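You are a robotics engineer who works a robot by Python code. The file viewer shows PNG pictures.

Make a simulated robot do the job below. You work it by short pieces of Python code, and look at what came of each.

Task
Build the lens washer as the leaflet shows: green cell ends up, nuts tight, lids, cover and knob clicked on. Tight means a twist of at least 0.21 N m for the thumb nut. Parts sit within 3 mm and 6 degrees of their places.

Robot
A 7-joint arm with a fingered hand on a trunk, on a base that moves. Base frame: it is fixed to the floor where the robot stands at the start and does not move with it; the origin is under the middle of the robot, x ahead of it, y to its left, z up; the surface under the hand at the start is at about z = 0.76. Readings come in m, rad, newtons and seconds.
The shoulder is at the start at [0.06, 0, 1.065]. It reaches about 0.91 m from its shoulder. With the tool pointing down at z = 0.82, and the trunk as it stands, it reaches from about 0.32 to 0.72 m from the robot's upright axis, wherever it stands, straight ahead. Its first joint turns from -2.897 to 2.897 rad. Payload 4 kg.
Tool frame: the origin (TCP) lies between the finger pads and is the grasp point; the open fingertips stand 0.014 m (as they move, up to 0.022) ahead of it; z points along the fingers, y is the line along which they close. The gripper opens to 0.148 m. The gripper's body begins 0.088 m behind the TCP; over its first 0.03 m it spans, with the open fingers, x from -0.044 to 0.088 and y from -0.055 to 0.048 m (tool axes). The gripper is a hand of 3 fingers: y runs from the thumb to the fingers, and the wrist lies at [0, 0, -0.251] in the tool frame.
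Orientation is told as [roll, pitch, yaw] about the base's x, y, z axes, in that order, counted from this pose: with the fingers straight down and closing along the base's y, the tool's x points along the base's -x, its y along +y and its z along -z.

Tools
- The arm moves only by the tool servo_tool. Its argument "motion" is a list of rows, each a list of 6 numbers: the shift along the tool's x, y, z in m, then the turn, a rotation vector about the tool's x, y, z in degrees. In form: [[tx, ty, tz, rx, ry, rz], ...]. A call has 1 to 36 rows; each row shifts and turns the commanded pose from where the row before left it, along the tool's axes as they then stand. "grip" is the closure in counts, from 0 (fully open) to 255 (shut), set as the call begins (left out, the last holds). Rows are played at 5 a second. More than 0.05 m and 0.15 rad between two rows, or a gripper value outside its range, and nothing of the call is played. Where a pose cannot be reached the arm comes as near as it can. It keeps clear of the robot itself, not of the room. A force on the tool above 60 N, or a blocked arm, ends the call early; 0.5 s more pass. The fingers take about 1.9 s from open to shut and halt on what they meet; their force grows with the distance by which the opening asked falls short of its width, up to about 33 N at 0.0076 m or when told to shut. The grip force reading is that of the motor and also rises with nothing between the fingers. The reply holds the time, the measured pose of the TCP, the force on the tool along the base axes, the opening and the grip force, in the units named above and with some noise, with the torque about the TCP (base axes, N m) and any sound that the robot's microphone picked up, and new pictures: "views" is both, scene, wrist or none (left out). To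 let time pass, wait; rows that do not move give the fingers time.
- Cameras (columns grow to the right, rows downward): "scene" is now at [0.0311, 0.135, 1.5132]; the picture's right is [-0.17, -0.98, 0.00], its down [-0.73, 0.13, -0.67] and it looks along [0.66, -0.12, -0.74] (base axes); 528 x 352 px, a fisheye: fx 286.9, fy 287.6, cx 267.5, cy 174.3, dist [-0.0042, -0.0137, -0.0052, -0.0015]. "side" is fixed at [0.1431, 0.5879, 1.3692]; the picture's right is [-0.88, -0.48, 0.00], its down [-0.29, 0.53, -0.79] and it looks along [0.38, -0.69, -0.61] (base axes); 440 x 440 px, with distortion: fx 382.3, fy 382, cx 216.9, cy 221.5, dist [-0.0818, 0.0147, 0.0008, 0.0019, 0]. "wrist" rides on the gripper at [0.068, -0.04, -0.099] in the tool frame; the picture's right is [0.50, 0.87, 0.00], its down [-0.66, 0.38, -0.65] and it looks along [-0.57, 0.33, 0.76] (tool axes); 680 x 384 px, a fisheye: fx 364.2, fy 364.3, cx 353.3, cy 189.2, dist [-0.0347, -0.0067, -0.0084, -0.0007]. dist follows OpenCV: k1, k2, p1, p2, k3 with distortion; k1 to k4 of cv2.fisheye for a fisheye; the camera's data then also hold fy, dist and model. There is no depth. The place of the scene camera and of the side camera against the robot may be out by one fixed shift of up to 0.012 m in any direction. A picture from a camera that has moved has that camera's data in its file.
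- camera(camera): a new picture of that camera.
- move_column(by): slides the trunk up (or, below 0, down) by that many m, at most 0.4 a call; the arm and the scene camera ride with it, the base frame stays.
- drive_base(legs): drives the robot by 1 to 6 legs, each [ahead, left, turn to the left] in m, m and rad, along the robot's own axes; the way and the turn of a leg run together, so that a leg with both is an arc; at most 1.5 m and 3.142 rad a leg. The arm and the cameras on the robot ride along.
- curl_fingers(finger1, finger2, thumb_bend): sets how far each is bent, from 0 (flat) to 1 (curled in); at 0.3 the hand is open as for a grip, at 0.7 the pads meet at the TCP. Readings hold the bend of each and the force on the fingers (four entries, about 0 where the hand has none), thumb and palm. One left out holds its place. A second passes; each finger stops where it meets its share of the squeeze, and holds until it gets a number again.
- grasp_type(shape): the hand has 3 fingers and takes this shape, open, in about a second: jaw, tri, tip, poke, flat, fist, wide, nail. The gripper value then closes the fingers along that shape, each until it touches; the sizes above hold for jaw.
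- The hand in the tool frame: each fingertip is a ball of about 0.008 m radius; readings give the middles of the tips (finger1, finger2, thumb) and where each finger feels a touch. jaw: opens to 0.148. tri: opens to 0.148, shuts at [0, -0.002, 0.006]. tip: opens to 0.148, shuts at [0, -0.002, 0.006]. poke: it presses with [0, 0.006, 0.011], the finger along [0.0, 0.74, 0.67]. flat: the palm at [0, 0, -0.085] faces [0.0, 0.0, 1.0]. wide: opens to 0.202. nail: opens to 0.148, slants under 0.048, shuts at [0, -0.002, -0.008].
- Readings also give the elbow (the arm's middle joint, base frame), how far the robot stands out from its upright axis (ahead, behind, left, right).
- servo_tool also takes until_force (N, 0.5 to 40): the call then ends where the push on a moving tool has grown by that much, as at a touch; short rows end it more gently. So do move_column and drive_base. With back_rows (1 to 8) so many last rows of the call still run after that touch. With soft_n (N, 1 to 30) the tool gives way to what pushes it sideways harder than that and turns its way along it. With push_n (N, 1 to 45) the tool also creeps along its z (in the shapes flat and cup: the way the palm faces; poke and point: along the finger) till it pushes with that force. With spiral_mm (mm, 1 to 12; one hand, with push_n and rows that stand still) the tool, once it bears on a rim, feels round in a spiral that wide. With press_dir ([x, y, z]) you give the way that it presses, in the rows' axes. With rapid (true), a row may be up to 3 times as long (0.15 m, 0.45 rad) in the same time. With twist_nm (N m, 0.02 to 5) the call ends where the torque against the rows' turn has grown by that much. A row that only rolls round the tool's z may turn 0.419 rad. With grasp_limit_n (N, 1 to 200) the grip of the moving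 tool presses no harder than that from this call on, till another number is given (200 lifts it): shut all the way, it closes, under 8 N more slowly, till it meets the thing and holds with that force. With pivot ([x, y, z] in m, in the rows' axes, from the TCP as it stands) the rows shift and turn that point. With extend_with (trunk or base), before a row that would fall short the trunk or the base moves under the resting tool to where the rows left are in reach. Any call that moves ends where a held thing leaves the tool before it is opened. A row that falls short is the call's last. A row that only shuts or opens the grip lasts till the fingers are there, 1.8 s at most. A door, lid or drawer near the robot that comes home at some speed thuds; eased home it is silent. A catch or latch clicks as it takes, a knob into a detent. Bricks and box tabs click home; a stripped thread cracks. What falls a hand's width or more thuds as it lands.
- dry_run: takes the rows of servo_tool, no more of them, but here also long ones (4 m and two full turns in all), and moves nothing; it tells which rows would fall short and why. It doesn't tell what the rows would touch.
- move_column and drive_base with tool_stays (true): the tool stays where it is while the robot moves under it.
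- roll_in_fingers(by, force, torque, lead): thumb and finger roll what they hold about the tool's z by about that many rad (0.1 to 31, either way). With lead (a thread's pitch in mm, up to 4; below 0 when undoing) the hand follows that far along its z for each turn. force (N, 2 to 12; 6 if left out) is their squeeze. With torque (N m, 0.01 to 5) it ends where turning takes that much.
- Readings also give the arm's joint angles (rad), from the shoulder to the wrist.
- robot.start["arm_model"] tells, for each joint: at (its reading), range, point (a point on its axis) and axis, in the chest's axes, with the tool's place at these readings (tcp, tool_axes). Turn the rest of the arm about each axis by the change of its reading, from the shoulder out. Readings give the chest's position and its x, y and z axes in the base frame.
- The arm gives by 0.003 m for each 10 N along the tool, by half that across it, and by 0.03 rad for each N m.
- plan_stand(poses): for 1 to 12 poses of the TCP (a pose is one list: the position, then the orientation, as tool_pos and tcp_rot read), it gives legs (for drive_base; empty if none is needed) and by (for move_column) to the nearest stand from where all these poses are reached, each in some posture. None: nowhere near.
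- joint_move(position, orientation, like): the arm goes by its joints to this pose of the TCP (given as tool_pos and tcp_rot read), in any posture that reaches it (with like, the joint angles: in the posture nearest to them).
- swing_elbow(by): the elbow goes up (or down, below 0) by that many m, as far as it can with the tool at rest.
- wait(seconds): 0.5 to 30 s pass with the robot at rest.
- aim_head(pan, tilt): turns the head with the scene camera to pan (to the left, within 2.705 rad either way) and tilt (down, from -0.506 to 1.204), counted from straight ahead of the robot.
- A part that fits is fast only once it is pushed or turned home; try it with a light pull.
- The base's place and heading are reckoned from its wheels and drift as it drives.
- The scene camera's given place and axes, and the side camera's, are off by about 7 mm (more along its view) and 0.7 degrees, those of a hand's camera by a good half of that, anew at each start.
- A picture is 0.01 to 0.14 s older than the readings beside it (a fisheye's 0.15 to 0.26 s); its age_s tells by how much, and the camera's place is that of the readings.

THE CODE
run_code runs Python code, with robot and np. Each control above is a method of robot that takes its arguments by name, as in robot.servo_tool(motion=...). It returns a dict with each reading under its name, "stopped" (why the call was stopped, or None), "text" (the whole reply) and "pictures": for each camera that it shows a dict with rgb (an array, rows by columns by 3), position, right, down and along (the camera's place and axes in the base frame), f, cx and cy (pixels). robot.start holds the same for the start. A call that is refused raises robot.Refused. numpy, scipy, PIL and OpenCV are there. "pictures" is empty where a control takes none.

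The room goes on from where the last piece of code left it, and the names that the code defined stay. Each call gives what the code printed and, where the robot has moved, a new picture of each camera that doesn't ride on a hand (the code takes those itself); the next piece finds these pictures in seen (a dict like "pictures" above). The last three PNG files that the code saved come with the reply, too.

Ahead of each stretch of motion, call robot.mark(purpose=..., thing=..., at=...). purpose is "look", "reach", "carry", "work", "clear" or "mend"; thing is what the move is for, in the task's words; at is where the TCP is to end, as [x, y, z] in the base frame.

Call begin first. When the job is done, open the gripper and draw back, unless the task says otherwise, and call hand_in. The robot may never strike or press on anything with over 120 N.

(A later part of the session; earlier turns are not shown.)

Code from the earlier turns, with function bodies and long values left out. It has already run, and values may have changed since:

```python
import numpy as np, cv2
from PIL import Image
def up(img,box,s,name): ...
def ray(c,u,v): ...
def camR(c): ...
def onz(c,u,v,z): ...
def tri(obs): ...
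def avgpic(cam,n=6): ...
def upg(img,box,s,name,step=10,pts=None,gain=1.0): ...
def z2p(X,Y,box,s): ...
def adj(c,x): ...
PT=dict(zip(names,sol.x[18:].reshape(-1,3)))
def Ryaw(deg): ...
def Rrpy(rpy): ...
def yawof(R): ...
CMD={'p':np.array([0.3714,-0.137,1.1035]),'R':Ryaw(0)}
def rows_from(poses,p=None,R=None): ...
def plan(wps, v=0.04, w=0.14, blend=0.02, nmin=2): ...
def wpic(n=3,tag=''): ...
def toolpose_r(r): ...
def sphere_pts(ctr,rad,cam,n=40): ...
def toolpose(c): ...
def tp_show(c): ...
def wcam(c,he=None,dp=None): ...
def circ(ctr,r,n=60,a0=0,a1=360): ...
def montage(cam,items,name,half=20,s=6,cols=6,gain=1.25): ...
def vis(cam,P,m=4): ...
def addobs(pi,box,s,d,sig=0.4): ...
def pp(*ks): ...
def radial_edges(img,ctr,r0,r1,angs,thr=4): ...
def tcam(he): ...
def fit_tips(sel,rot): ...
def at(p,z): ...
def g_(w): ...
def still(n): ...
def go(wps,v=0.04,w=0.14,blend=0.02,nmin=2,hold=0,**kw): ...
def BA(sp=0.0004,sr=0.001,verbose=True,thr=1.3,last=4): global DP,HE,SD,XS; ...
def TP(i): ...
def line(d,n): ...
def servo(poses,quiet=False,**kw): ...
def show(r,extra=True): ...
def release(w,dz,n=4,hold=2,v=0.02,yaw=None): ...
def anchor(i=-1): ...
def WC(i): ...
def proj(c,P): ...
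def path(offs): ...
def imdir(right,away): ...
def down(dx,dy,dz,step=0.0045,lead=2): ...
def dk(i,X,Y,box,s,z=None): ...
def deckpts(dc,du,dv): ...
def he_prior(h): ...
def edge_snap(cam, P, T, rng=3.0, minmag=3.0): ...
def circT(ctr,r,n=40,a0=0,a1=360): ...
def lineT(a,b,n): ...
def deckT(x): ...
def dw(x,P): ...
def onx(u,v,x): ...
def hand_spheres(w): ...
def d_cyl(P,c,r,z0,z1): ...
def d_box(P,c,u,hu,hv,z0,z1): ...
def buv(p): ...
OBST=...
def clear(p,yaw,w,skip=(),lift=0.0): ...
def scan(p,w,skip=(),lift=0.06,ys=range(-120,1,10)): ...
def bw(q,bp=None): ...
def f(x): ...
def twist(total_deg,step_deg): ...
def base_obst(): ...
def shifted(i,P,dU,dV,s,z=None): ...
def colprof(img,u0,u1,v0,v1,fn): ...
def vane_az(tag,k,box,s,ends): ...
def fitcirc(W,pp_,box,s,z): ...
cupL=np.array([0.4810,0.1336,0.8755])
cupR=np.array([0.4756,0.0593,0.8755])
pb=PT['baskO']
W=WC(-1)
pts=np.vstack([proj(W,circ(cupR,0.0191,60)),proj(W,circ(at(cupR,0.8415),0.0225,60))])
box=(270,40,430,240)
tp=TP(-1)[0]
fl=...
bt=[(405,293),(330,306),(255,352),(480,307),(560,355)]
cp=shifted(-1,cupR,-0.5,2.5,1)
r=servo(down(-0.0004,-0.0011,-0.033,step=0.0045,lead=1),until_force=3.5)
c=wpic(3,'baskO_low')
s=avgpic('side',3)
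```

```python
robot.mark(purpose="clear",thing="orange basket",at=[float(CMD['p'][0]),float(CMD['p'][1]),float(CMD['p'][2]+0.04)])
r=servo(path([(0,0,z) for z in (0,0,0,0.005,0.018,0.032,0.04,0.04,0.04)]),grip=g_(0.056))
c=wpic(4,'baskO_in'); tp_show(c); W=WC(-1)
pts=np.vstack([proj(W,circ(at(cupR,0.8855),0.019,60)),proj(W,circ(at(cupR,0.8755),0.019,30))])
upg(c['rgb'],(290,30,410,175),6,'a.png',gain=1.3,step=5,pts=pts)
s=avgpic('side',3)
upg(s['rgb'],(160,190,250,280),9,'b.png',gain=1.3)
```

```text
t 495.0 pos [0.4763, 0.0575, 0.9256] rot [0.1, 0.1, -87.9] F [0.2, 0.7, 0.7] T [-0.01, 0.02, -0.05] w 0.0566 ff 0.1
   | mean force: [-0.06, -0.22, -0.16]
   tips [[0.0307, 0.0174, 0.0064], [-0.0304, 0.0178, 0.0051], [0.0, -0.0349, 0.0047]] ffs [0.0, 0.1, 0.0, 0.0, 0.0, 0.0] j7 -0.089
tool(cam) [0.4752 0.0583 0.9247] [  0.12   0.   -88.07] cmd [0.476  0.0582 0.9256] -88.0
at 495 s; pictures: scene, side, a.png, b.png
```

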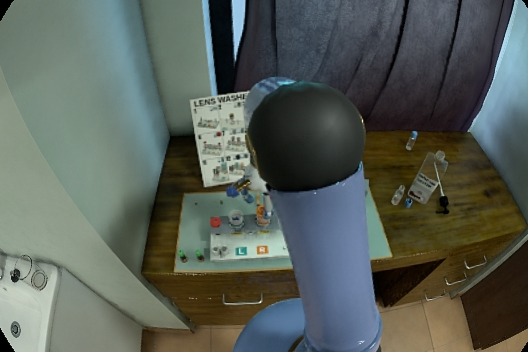

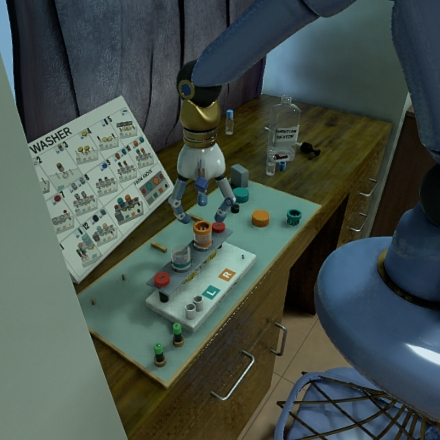

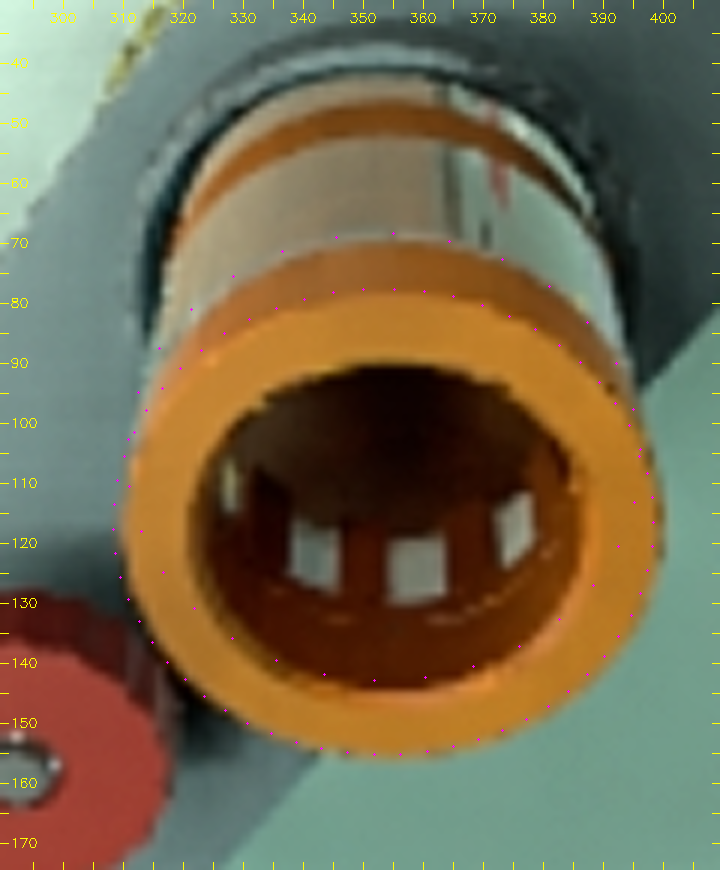

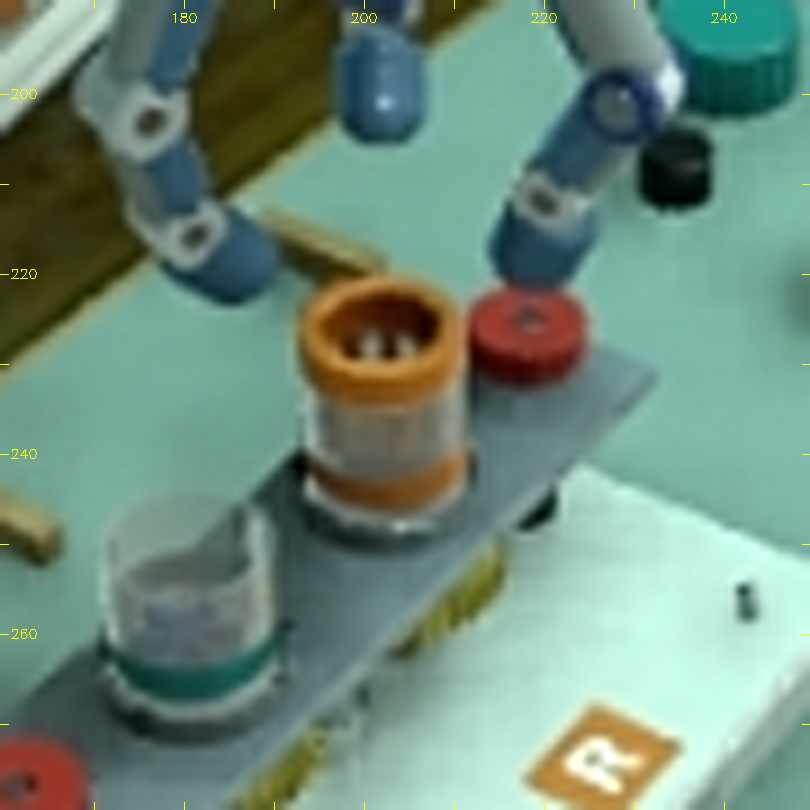

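```python
OBST['cupO']=('c',at(cupR,0),0.0195,0.8355,0.8855)
CMD['p']=np.array([0.4758,0.058,0.9252])
pb=PT['baskT']
robot.mark(purpose="reach",thing="teal basket",at=[float(pb[0]),float(pb[1]),0.8])
r=go([((0.42,-0.07,0.92),-80),(at(pb,0.88),-75),(at(pb,0.832),-75)],hold=3,blend=0.04)
c=wpic(4,'baskT_hov'); tp_show(c); W=WC(-1)
pts=np.vstack([proj(W,circ(pb,0.019,60))])
upg(c['rgb'],(290,50,410,180),7,'a.png',gain=1.4,pts=pts,step=5)
Image.fromarray(c['rgb'].astype(np.uint8)).save('c.png')
```

```text
t 497.9 pos [0.3617, -0.1976, 0.8326] rot [0.2, 0.1, -74.9] F [-0.4, 0.2, -0.1] T [-0.01, -0.01, 0.01] w 0.0568 ff 0.0
   | mean force: [0.28, -0.19, -0.61]
   tips [[0.0307, 0.0174, 0.0064], [-0.0304, 0.0178, 0.0051], [0.0, -0.0349, 0.0047]] ffs [0.0, 0.0, 0.0, 0.0, 0.0, 0.1] j7 -1.213
tool(cam) [ 0.3612 -0.1965  0.8334] [ 2.400e-01  5.000e-02 -7.477e+01] cmd [ 0.3615 -0.1976  0.832 ] -75.0
at 498 s; pictures: scene, side, a.png, c.png
```

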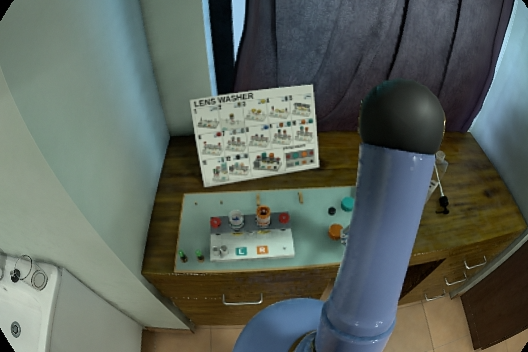

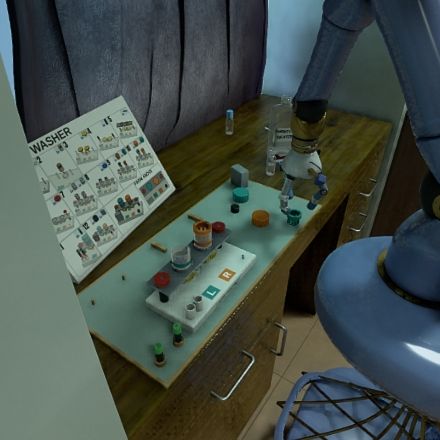

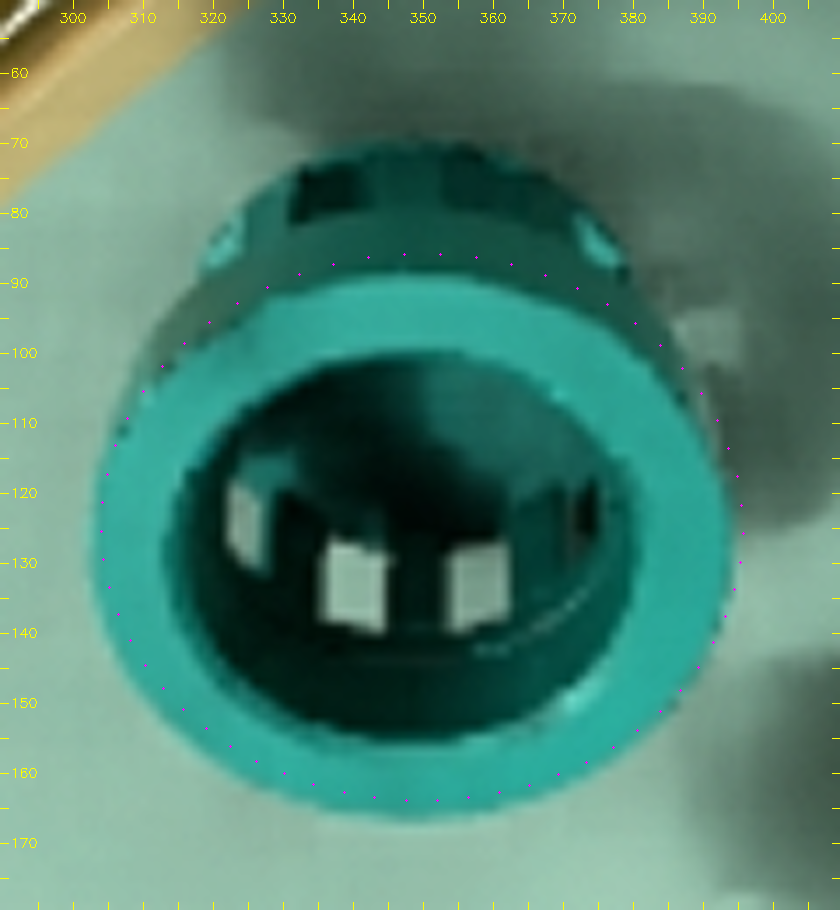

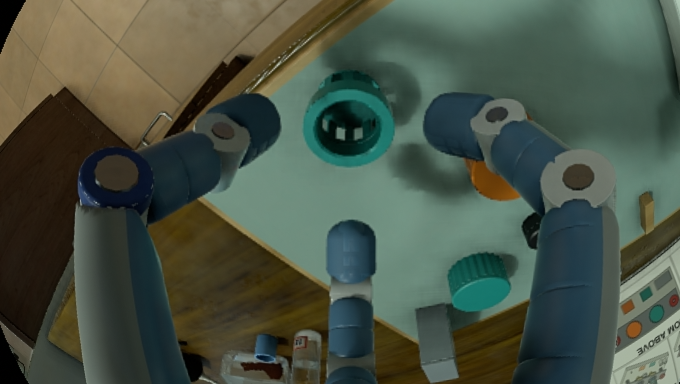

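```python
anchor(); h=shifted(-1,np.array(pb),-1.5,2.7,1); print(h)
r=go([(at(h,0.82),-75),(at(h,0.8012),-75)],v=0.012,until_force=4)
r=servo(still(3),grip=g_(0.024),grasp_limit_n=7)
assert r['gripper_width']>0.028 and r['finger_force']>4
OBST.pop('baskT',None)
robot.mark(purpose="carry",thing="teal basket into the teal cup",at=[float(cupL[0]),float(cupL[1]),0.886])
r=go([(at(h,0.88),-75),((0.41,-0.05,0.94),-78),(at(cupL,0.94),-80),(at(cupL,0.914),-80)],hold=3,blend=0.03)
c=wpic(4,'baskT_hovcup'); tp_show(c); W=WC(-1)
pts=np.vstack([proj(W,circ(cupL,0.0191,60)),proj(W,circ(TP(-1)[0],0.019,60))])
upg(c['rgb'],(280,50,420,230),5,'a.png',gain=1.3,pts=pts,step=5)
upg(c['rgb'],(295,65,405,140),9,'b.png',gain=1.2,pts=pts,step=5)
s=avgpic('side',3)
upg(s['rgb'],(140,200,230,290),9,'c.png',gain=1.3)
```

```text
[ 0.36199122 -0.1989642   0.79851141]
t 499.8 pos [0.364, -0.1994, 0.7994] rot [0.2, 0.1, -74.9] F [0.4, 0.1, 0.7] T [-0.02, -0.02, -0.03] w 0.0568 ff 0.1
   tips [[0.0307, 0.0174, 0.0064], [-0.0304, 0.0178, 0.0051], [0.0, -0.0349, 0.0047]] ffs [0.0, 0.1, 0.1, 0.0, 0.0, 0.0] j7 -1.267
t 501.2 pos [0.3637, -0.1992, 0.7996] rot [0.2, 0.1, -74.9] F [-0.4, 0.2, 0.1] T [0.0, 0.01, 0.0] w 0.0354 ff 7.0
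   | mean force: [-0.12, 0.06, 0.16]
   | touch: [[0.0147, 0.0092, 0.0045], [-0.0172, 0.0089, 0.0051], [0.0, -0.018, 0.0045]]
   tips [[0.02, 0.0117, 0.0047], [-0.0205, 0.0116, 0.005], [-0.0002, -0.0234, 0.0054]] ffs [5.9, 5.8, 0.0, 0.1, 5.7, 0.0] j7 -1.267
t 504.7 pos [0.4798, 0.1321, 0.9129] rot [-0.1, 0.0, -80.0] F [-0.4, 0.0, 0.3] T [0.0, 0.02, 0.02] w 0.0348 ff 7.0
   | mean force: [0.14, 0.28, -0.25]
   | touch: [[0.0149, 0.0103, 0.0054], [-0.0166, 0.009, 0.0048], [0.0001, -0.018, 0.0049]]
   tips [[0.0214, 0.0121, 0.0059], [-0.0205, 0.0116, 0.005], [-0.0002, -0.0234, 0.0054]] ffs [5.3, 5.9, 0.0, 0.0, 5.5, 0.0] j7 -0.04
tool(cam) [0.4811 0.1332 0.9133] [-1.500e-01 -7.000e-02 -7.997e+01] cmd [0.481  0.1336 0.914 ] -80.0
at 505 s; pictures: scene, side, a.png, b.png, c.png
```

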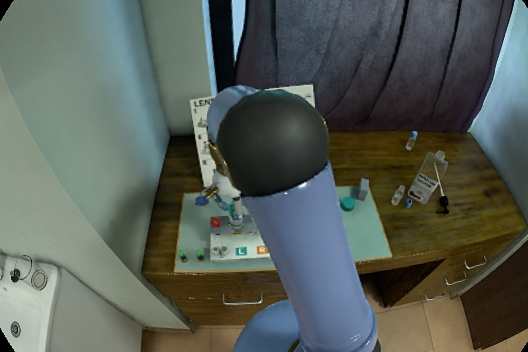

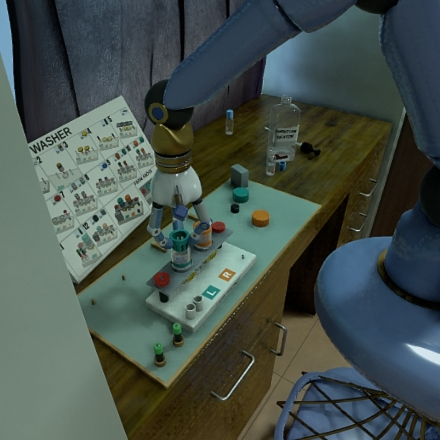

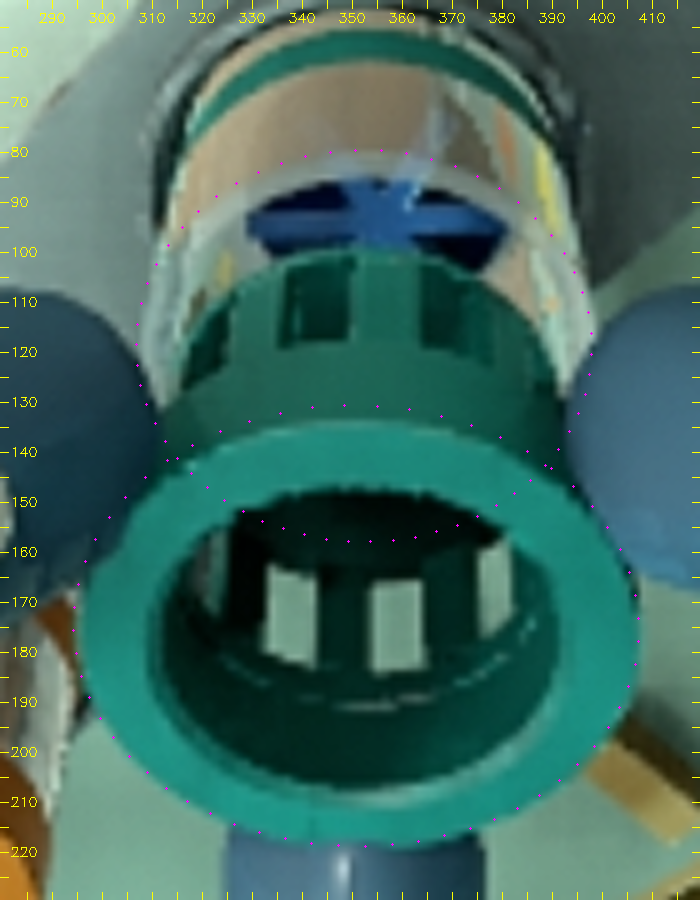

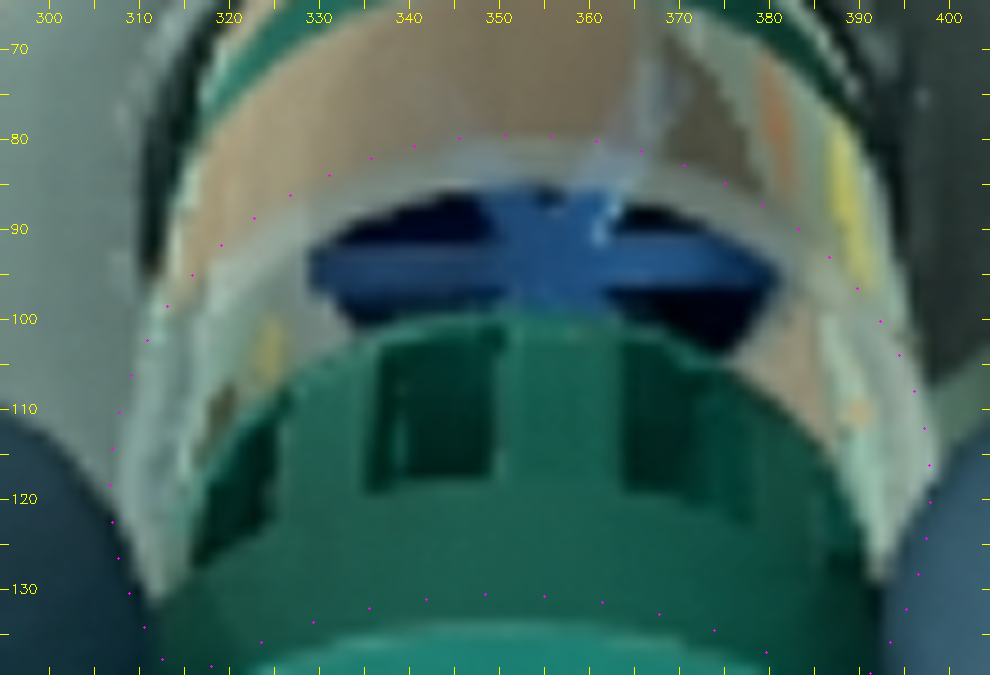

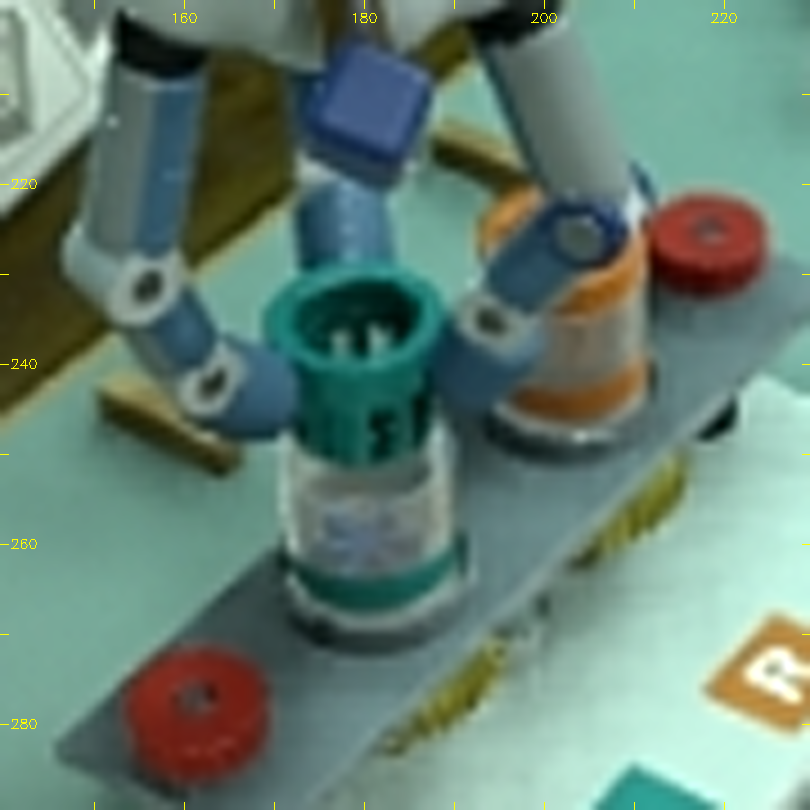

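```python
anchor(); d=imdir(0.0006,-0.0005)
r=servo(down(d[0],d[1],-0.031,step=0.0045,lead=1),until_force=3.5)
c=wpic(3,'baskT_low'); tp_show(c)
upg(c['rgb'],(270,60,430,240),5,'a.png',gain=1.3,step=5)
```

```text
t 507.0 pos [0.4814, 0.1323, 0.8855] rot [-0.1, 0.0, -80.0] F [-0.1, 0.1, -0.1] T [-0.01, -0.03, -0.01] w 0.0359 ff 6.9
   | touch: [[0.0162, 0.0086, 0.0044], [-0.0156, 0.0086, 0.0049], [-0.0002, -0.019, 0.0044]]
   | stopped in row 8: the force on the tool changed by as much as was asked; the commanded pose now lies on the row's line, as far along as the tool got
   tips [[0.0206, 0.0113, 0.0055], [-0.0205, 0.0116, 0.005], [-0.0002, -0.0234, 0.0054]] ffs [6.3, 6.3, 0.1, 0.1, 6.5, 0.0] j7 -0.054
tool(cam) [0.4816 0.1349 0.8863] [-5.e-02 -3.e-02 -8.e+01] cmd [0.4812 0.1339 0.8855] -80.0
at 507 s; pictures: scene, side, a.png
```

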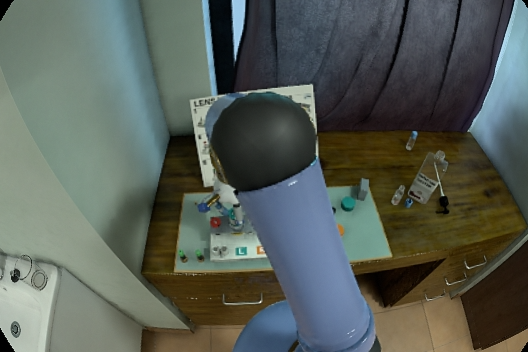

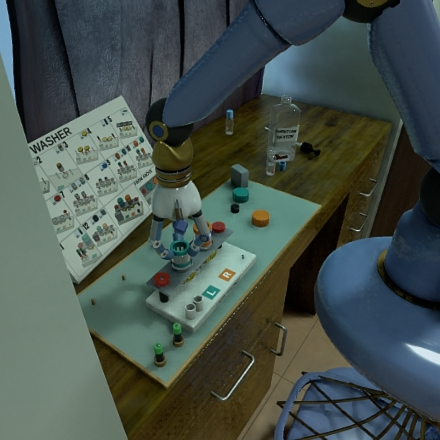

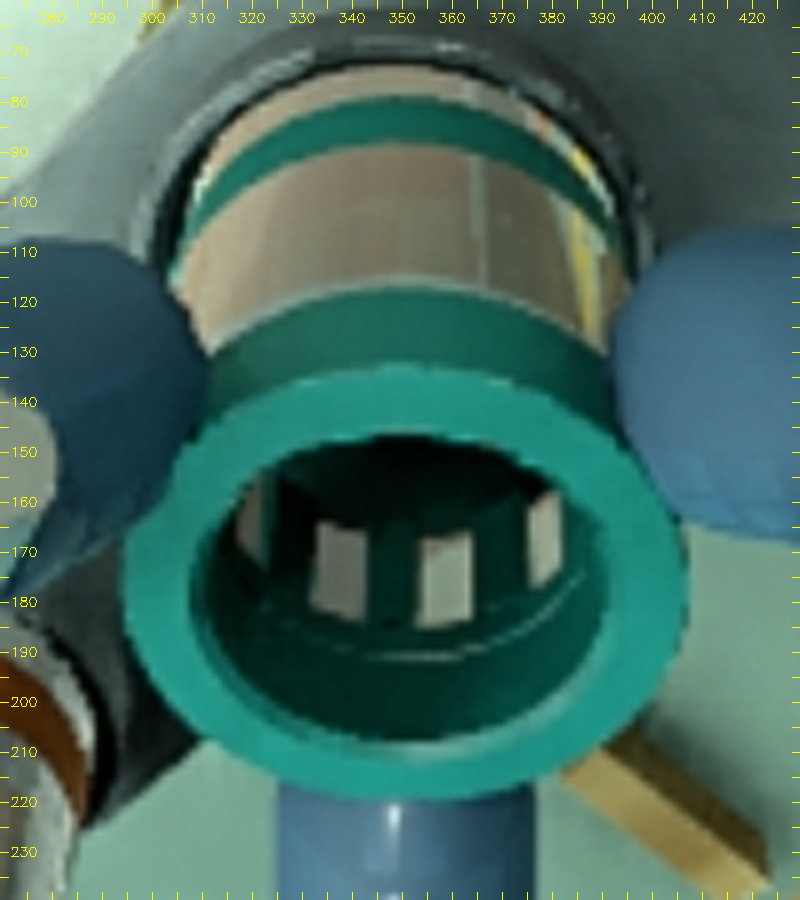

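```python
robot.mark(purpose="clear",thing="teal basket",at=[float(CMD['p'][0]),float(CMD['p'][1]),float(CMD['p'][2]+0.04)])
r=servo(path([(0,0,z) for z in (0,0,0,0.005,0.018,0.032,0.04,0.04,0.04)]),grip=g_(0.056))
c=wpic(4,'baskT_in'); tp_show(c); W=WC(-1)
pts=np.vstack([proj(W,circ(at(cupL,0.8855),0.019,60)),proj(W,circ(at(cupL,0.8755),0.019,30))])
upg(c['rgb'],(290,30,410,175),6,'a.png',gain=1.3,step=5,pts=pts)
s=avgpic('side',3)
upg(s['rgb'],(140,200,230,290),9,'b.png',gain=1.3)
# leaflet as seen earlier
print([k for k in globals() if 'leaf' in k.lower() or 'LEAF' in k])
import os; print(sorted(os.listdir('.')))
```

```text
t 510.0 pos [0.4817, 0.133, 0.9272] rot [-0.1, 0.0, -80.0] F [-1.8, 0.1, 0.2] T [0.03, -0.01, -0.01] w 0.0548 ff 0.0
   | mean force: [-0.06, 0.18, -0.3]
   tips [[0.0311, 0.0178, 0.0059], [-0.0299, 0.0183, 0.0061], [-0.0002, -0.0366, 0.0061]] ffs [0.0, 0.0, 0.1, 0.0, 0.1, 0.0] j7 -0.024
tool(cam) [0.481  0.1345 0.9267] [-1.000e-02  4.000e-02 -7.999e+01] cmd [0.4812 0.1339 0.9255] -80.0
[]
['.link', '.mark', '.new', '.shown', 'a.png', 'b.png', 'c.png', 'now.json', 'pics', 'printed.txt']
at 510 s; pictures: scene, side, a.png, b.png
```

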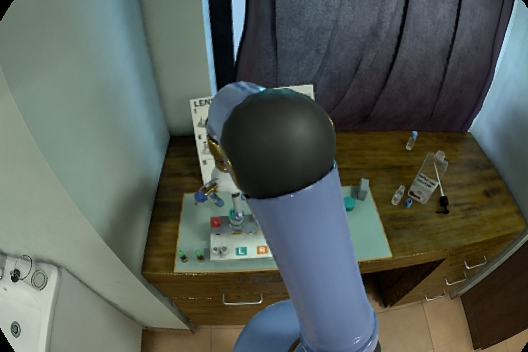

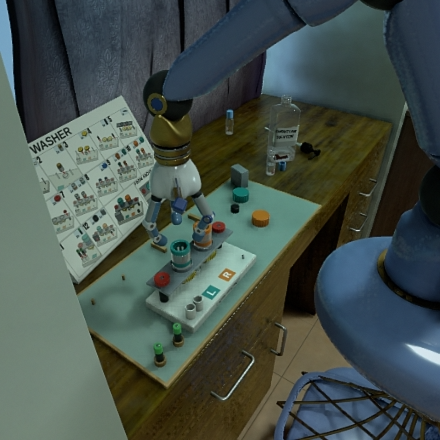

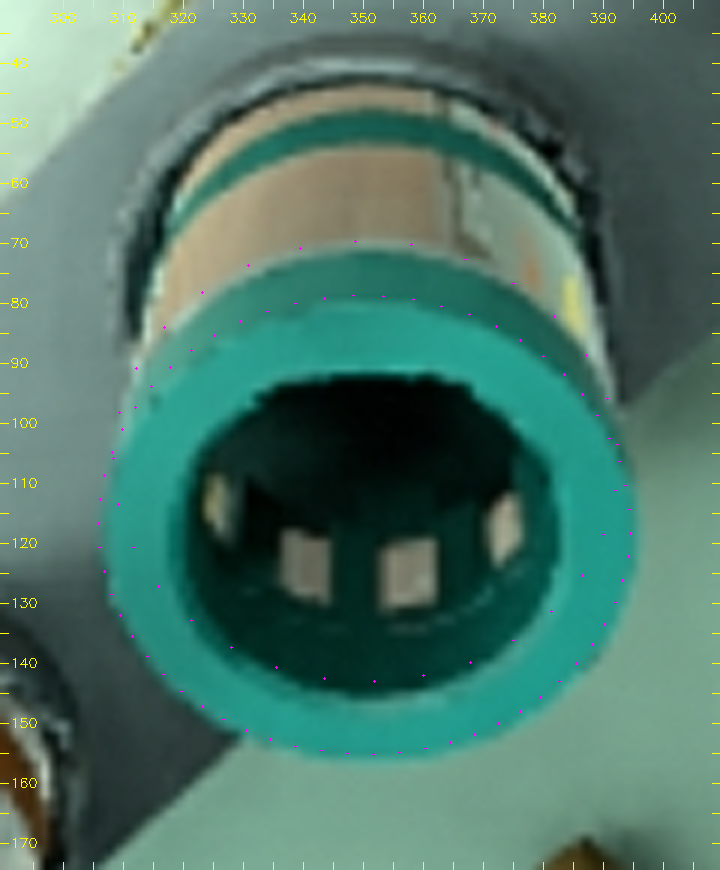

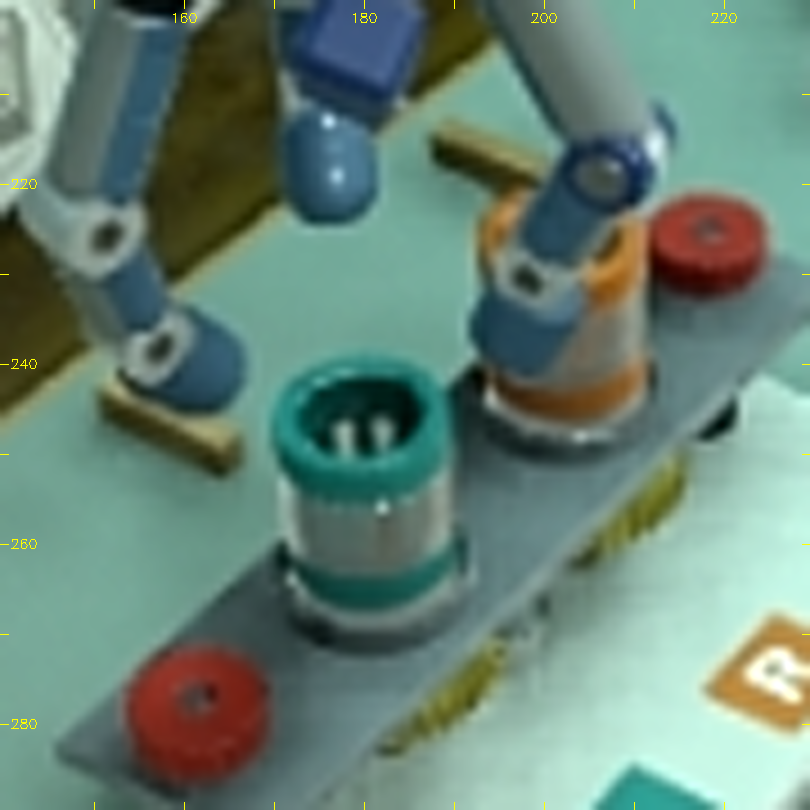

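```python
OBST['cupT']=('c',at(cupL,0),0.0195,0.8355,0.8855)
scan(at(PT['lidO'],0.788),0.064,skip=('lidO',)); scan(at(cupR,0.885),0.064,skip=('cupO',))
CMD['p']=np.array([0.4812,0.1339,0.9262])
pl=PT['lidO']
robot.mark(purpose="reach",thing="orange lid",at=[float(pl[0]),float(pl[1]),0.788])
r=go([((0.455,-0.04,0.93),-95),(at(pl,0.885),-105),(at(pl,0.825),-105)],hold=3,blend=0.04,grip=g_(0.064))
c=wpic(4,'lidO_hov'); tp_show(c); W=WC(-1)
pts=np.vstack([proj(W,circ(pl,0.0235,60)),proj(W,circ(at(pl,0.768),0.0235,30))])
upg(c['rgb'],(280,45,425,190),6,'a.png',gain=1.2,pts=pts,step=5)
Image.fromarray(c['rgb'].astype(np.uint8)).save('c.png')
```

```text
-120: 32.0 knob; -110: 38.9 knob; -100: 46.0 knob; -90: 40.8 knob; -80: 33.9 knob; -70: 27.4 knob; -60: 21.9 knob; -50: 18.0 knob; -40: 16.4 knob; -30: 17.3 knob; -20: 20.6 knob; -10: 25.7 knob; 0: 32.0 knob
-120: 19.8 nutR2; -110: 20.3 nutR2; -100: 17.1 cupT; -90: 10.6 cupT; -80: 5.5 cupT; -70: 2.5 cupT; -60: 2.3 cupT; -50: 4.9 cupT; -40: 9.7 cupT; -30: 15.9 cupT; -20: 20.3 nutR2; -10: 19.8 nutR2; 0: 19.8 nutR2
t 512.9 pos [0.4359, -0.1575, 0.8237] rot [-0.1, 0.2, -104.9] F [-0.1, 0.2, -0.4] T [0.0, -0.02, -0.02] w 0.0634 ff 0.1
   | mean force: [-0.02, -0.23, 0.07]
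   tips [[0.0353, 0.0193, 0.0059], [-0.0331, 0.0193, 0.006], [-0.0003, -0.04, 0.0061]] ffs [0.1, 0.0, 0.1, 0.1, 0.0, 0.0] j7 -0.513
tool(cam) [ 0.4342 -0.1574  0.8247] [-9.0000e-02  2.0000e-01 -1.0476e+02] cmd [ 0.4353 -0.1566  0.825 ] -105.0
at 513 s; pictures: scene, side, a.png, c.png
```

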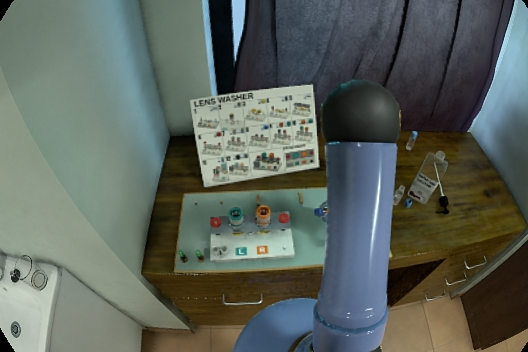

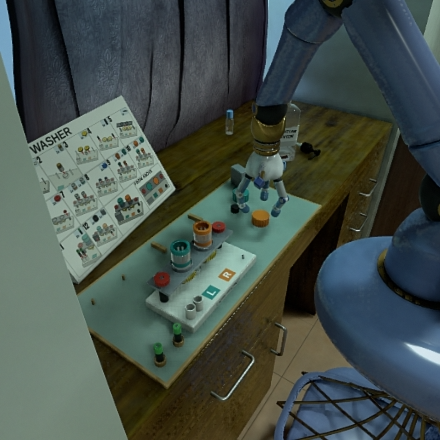

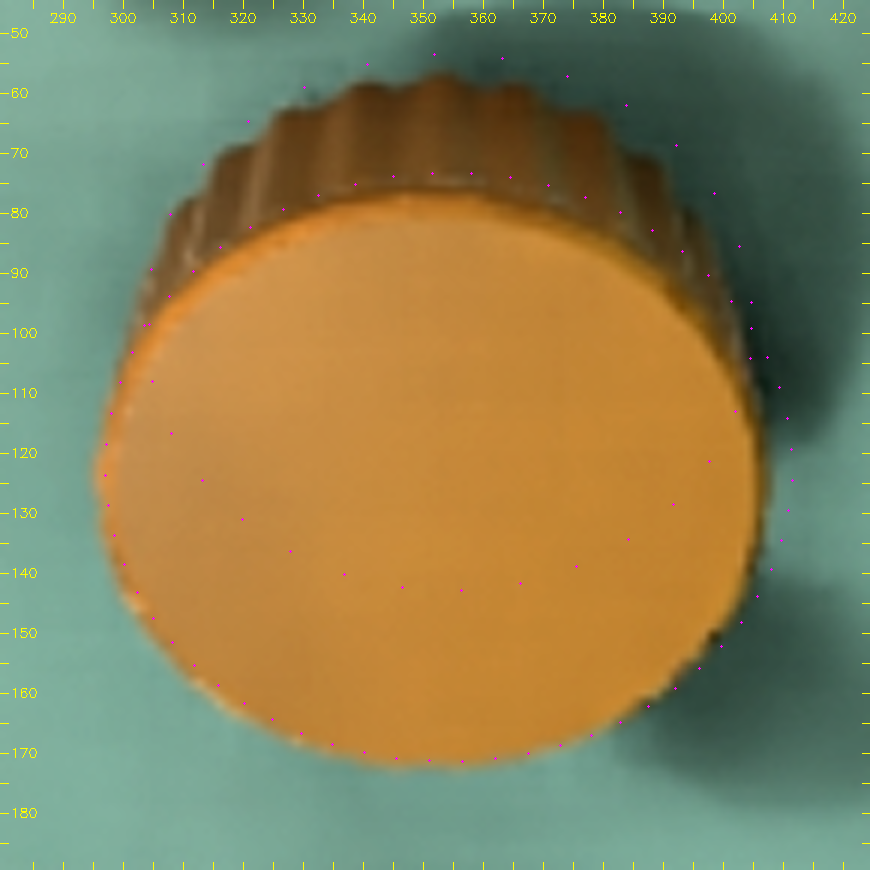

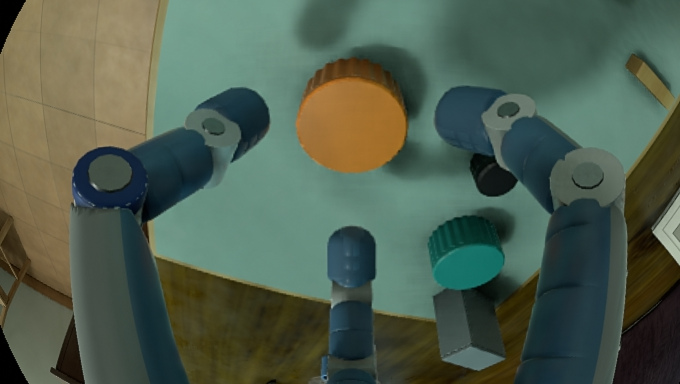

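```python
anchor(); h=shifted(-1,np.array(pl),-2.5,2.4,1); print(h)
r=go([(at(h,0.812),-105),(at(h,0.7892),-105)],v=0.012,until_force=4)
r=servo(still(3),grip=g_(0.028),grasp_limit_n=20)
c=wpic(2,'lidO_grip'); tp_show(c)
upg(c['rgb'],(265,80,435,250),5,'b.png',gain=1.2,step=5)
assert r['gripper_width']>0.034 and r['finger_force']>10
OBST.pop('lidO',None)
robot.mark(purpose="carry",thing="orange lid onto the orange cup",at=[float(cupR[0]),float(cupR[1]),0.887])
r=go([(at(h,0.88),-105),((0.452,-0.06,0.935),-105),(at(cupR,0.935),-105),(at(cupR,0.917),-105)],hold=3,blend=0.03)
c=wpic(4,'lidO_hovcup'); tp_show(c); W=WC(-1)
pts=np.vstack([proj(W,circ(at(cupR,0.8855),0.019,60)),proj(W,circ(at(cupR,0.8755),0.019,30))])
upg(c['rgb'],(265,40,435,245),4,'a.png',gain=1.2,pts=pts,step=5)
s=avgpic('side',3)
upg(s['rgb'],(160,180,250,270),9,'c.png',gain=1.3)
```

```text
[ 0.43458301 -0.15803339  0.79101766]
t 514.7 pos [0.4368, -0.1576, 0.7898] rot [-0.1, 0.2, -104.9] F [-0.1, -0.5, 0.1] T [0.01, 0.04, 0.0] w 0.0634 ff 0.0
   tips [[0.0353, 0.0193, 0.0059], [-0.0331, 0.0193, 0.006], [-0.0003, -0.04, 0.0061]] ffs [0.0, 0.1, 0.0, 0.1, 0.0, 0.0] j7 -0.552
t 516.1 pos [0.4368, -0.1576, 0.7901] rot [-0.1, 0.2, -104.9] F [-0.5, 0.2, -0.4] T [-0.01, 0.01, 0.02] w 0.0392 ff 20.0
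   | mean force: [-0.12, -0.26, 0.15]
   | touch: [[0.0209, 0.011, 0.0064], [-0.02, 0.0121, 0.0049], [0.0005, -0.0203, 0.0048]]
   tips [[0.0252, 0.0142, 0.0054], [-0.0233, 0.0139, 0.0054], [-0.0007, -0.0254, 0.0058]] ffs [19.1, 18.2, 0.0, 0.1, 19.1, 0.0] j7 -0.552
tool(cam) [ 0.4367 -0.1567  0.7893] [-7.0000e-02  1.5000e-01 -1.0477e+02] cmd [ 0.4346 -0.158   0.7892] -105.0
t 519.0 pos [0.4752, 0.0603, 0.9163] rot [-0.1, 0.2, -104.9] F [0.7, -0.4, 0.4] T [0.02, 0.01, 0.0] w 0.0391 ff 20.1
   | mean force: [0.29, -0.22, -0.07]
   | touch: [[0.021, 0.0117, 0.006], [-0.019, 0.0124, 0.0047], [-0.0005, -0.0208, 0.0058]]
   tips [[0.0252, 0.0142, 0.0054], [-0.0233, 0.0139, 0.0054], [-0.0007, -0.0254, 0.0058]] ffs [19.5, 17.9, 0.0, 0.0, 18.3, 0.1] j7 0.183
tool(cam) [0.4757 0.0609 0.9175] [-5.0000e-02  1.1000e-01 -1.0487e+02] cmd [0.4756 0.0593 0.917 ] -105.0
at 519 s; pictures: scene, side, b.png, a.png, c.png
```

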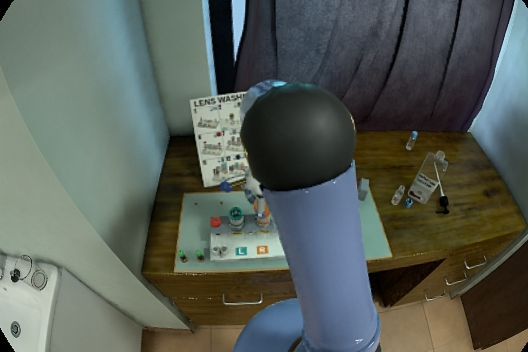

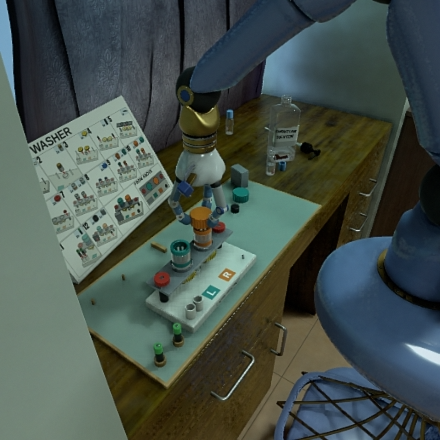

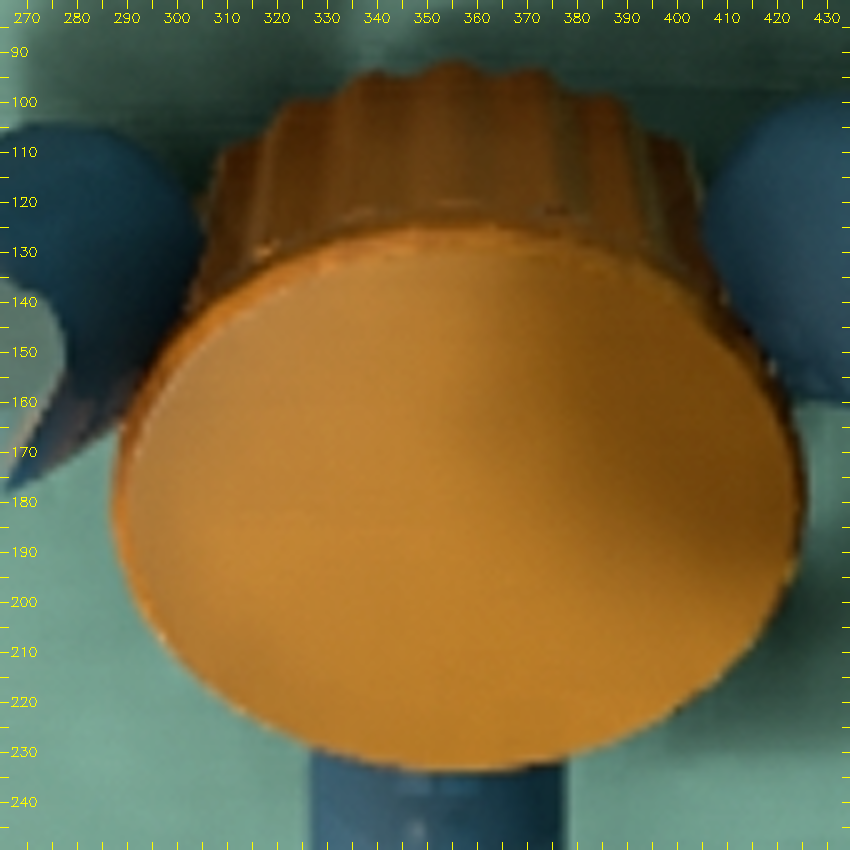

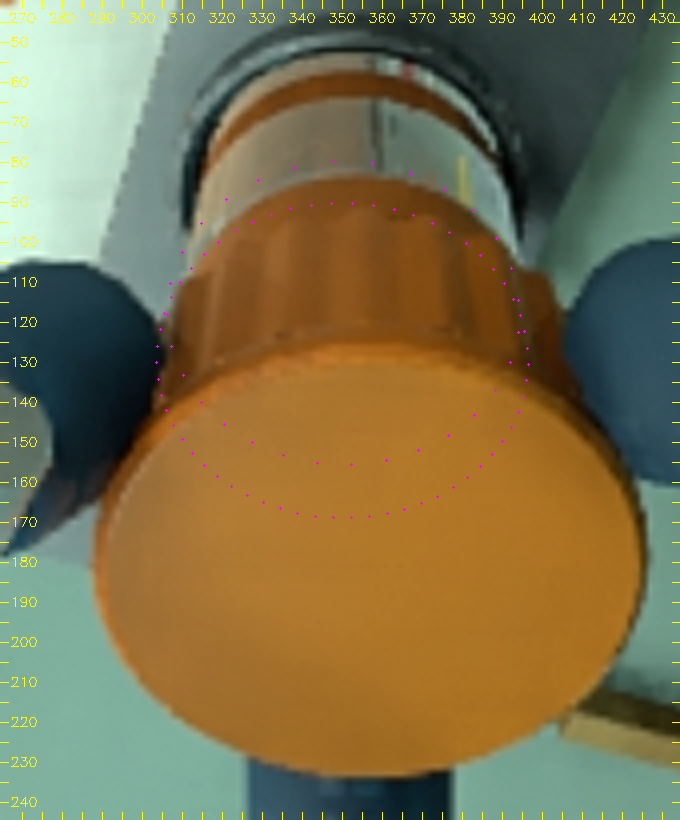

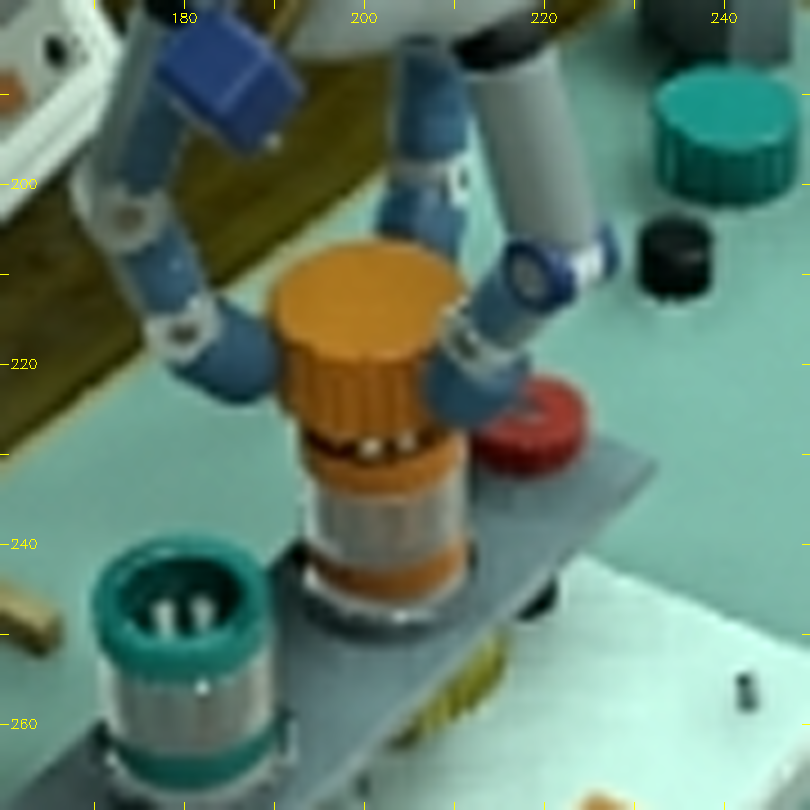

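```python
tp=TP(-1)[0]; box=(265,40,435,245)
top=[(93,565),(110,640),(170,712),(260,760),(370,778),(480,760),(570,712),(630,640),(648,560),(620,475),(545,398),(460,357),(365,343),(270,358),(185,403),(120,480)]
for dz in (-0.001,0,0.001,0.002,0.003):
    x,res=fitcirc(W,top,box,4,tp[2]+dz); d=x[:2]-tp[:2]; print(dz,'right/away',np.round([d@imdir(1,0)*1e3,d@imdir(0,1)*1e3],2),round(x[2]*1e3,2),np.abs(res).max())
cp=shifted(-1,cupR,2.7,3.3,1); d=cp[:2]-tp[:2]; print('cup',cp,np.round([d@imdir(1,0)*1e3,d@imdir(0,1)*1e3],2))
lc=np.r_[tp[:2]+imdir(0.0017,0.0),tp[2]+0.001]
pts=np.vstack([proj(W,circ(cp,0.019,60)),proj(W,circ(at(cp,0.8415),0.019,60))])
upg(c['rgb'],(295,40,415,140),8,'a.png',gain=1.5,pts=pts,step=5)
pts=np.vstack([proj(W,circ(lc,0.023,60)),proj(W,circ(lc-[0,0,0.0225],0.023,60))])
upg(c['rgb'],(280,70,435,240),6,'b.png',gain=1.5,pts=pts,step=5)
```

```text
-0.001 right/away [2.26 4.28] 24.12 0.45
0 right/away [2.25 3.43] 23.86 0.45
0.001 right/away [2.23 2.57] 23.61 0.45
0.002 right/away [2.22 1.72] 23.36 0.44
0.003 right/away [2.2  0.87] 23.11 0.44
cup [0.47715789 0.05800477 0.8755    ] [0.67 3.14]
at 519 s; pictures: a.png, b.png
```

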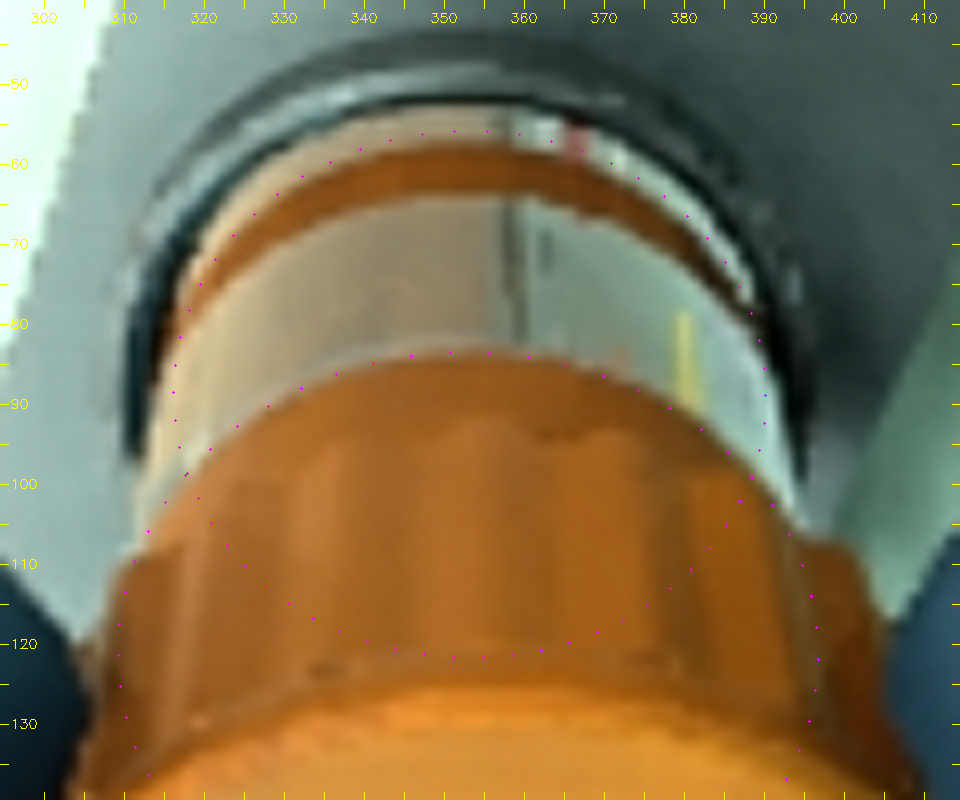

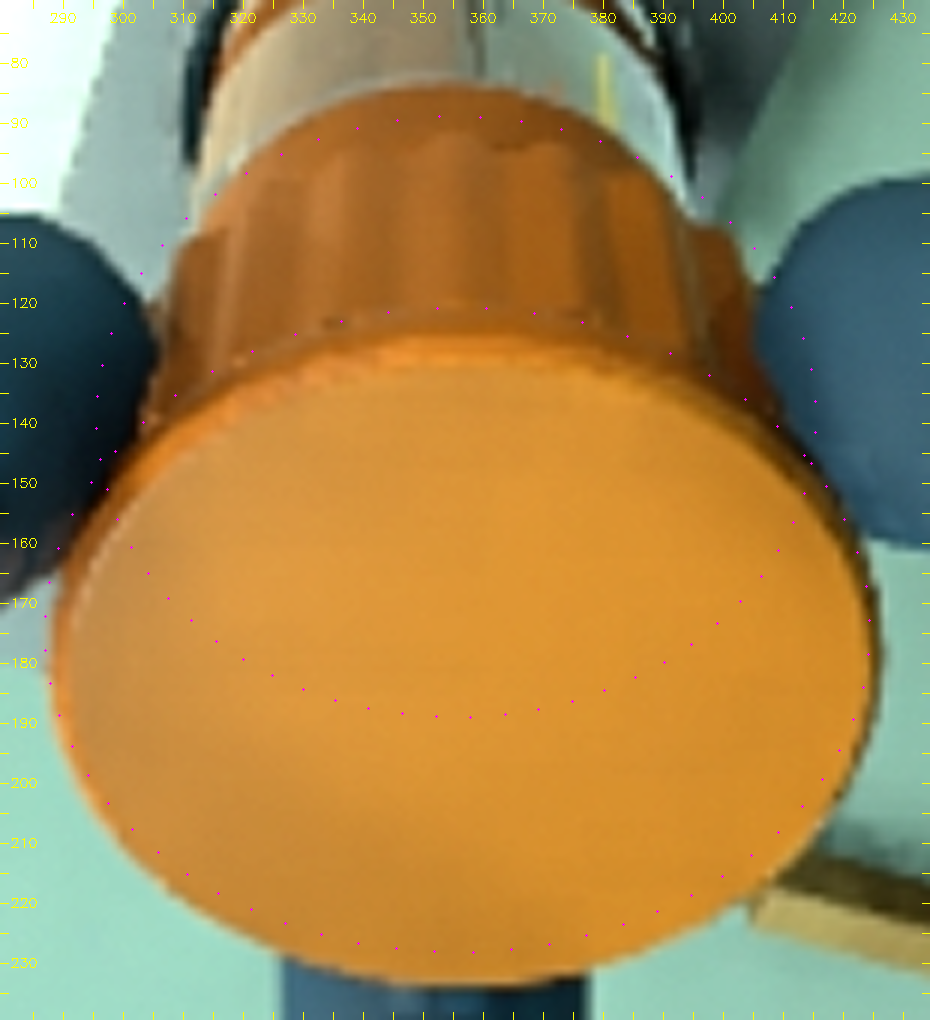

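```python
CMD['p']=np.array([0.4757,0.0609,0.917]); d=imdir(-0.0016,0.002)
r=servo(down(d[0],d[1],-0.034,step=0.004,lead=2),until_force=4)
c=wpic(3,'lidO_low'); tp_show(c); W=WC(-1)
upg(c['rgb'],(265,40,435,245),4,'a.png',gain=1.2,step=5)
s=avgpic('side',3)
upg(s['rgb'],(160,180,250,270),9,'c.png',gain=1.3)
```

```text
t 521.5 pos [0.4759, 0.0574, 0.8934] rot [-0.2, 0.2, -104.9] F [-0.9, 0.2, 2.2] T [0.05, 0.08, 0.01] w 0.0394 ff 20.2
   | touch: [[0.0213, 0.012, 0.0055], [-0.0193, 0.0122, 0.0051], [0.0001, -0.0202, 0.0053]]
   | stopped in row 10: the force on the tool changed by as much as was asked; the commanded pose now lies on the row's line, as far along as the tool got
   tips [[0.0252, 0.0142, 0.0054], [-0.0233, 0.0139, 0.0054], [0.0, -0.025, 0.0053]] ffs [20.4, 18.2, 0.0, 0.0, 19.3, 0.0] j7 0.155
tool(cam) [0.476  0.0583 0.8956] [  -0.21    0.12 -104.8 ] cmd [0.4747 0.0586 0.8934] -105.0
at 521 s; pictures: scene, side, a.png, c.png
```

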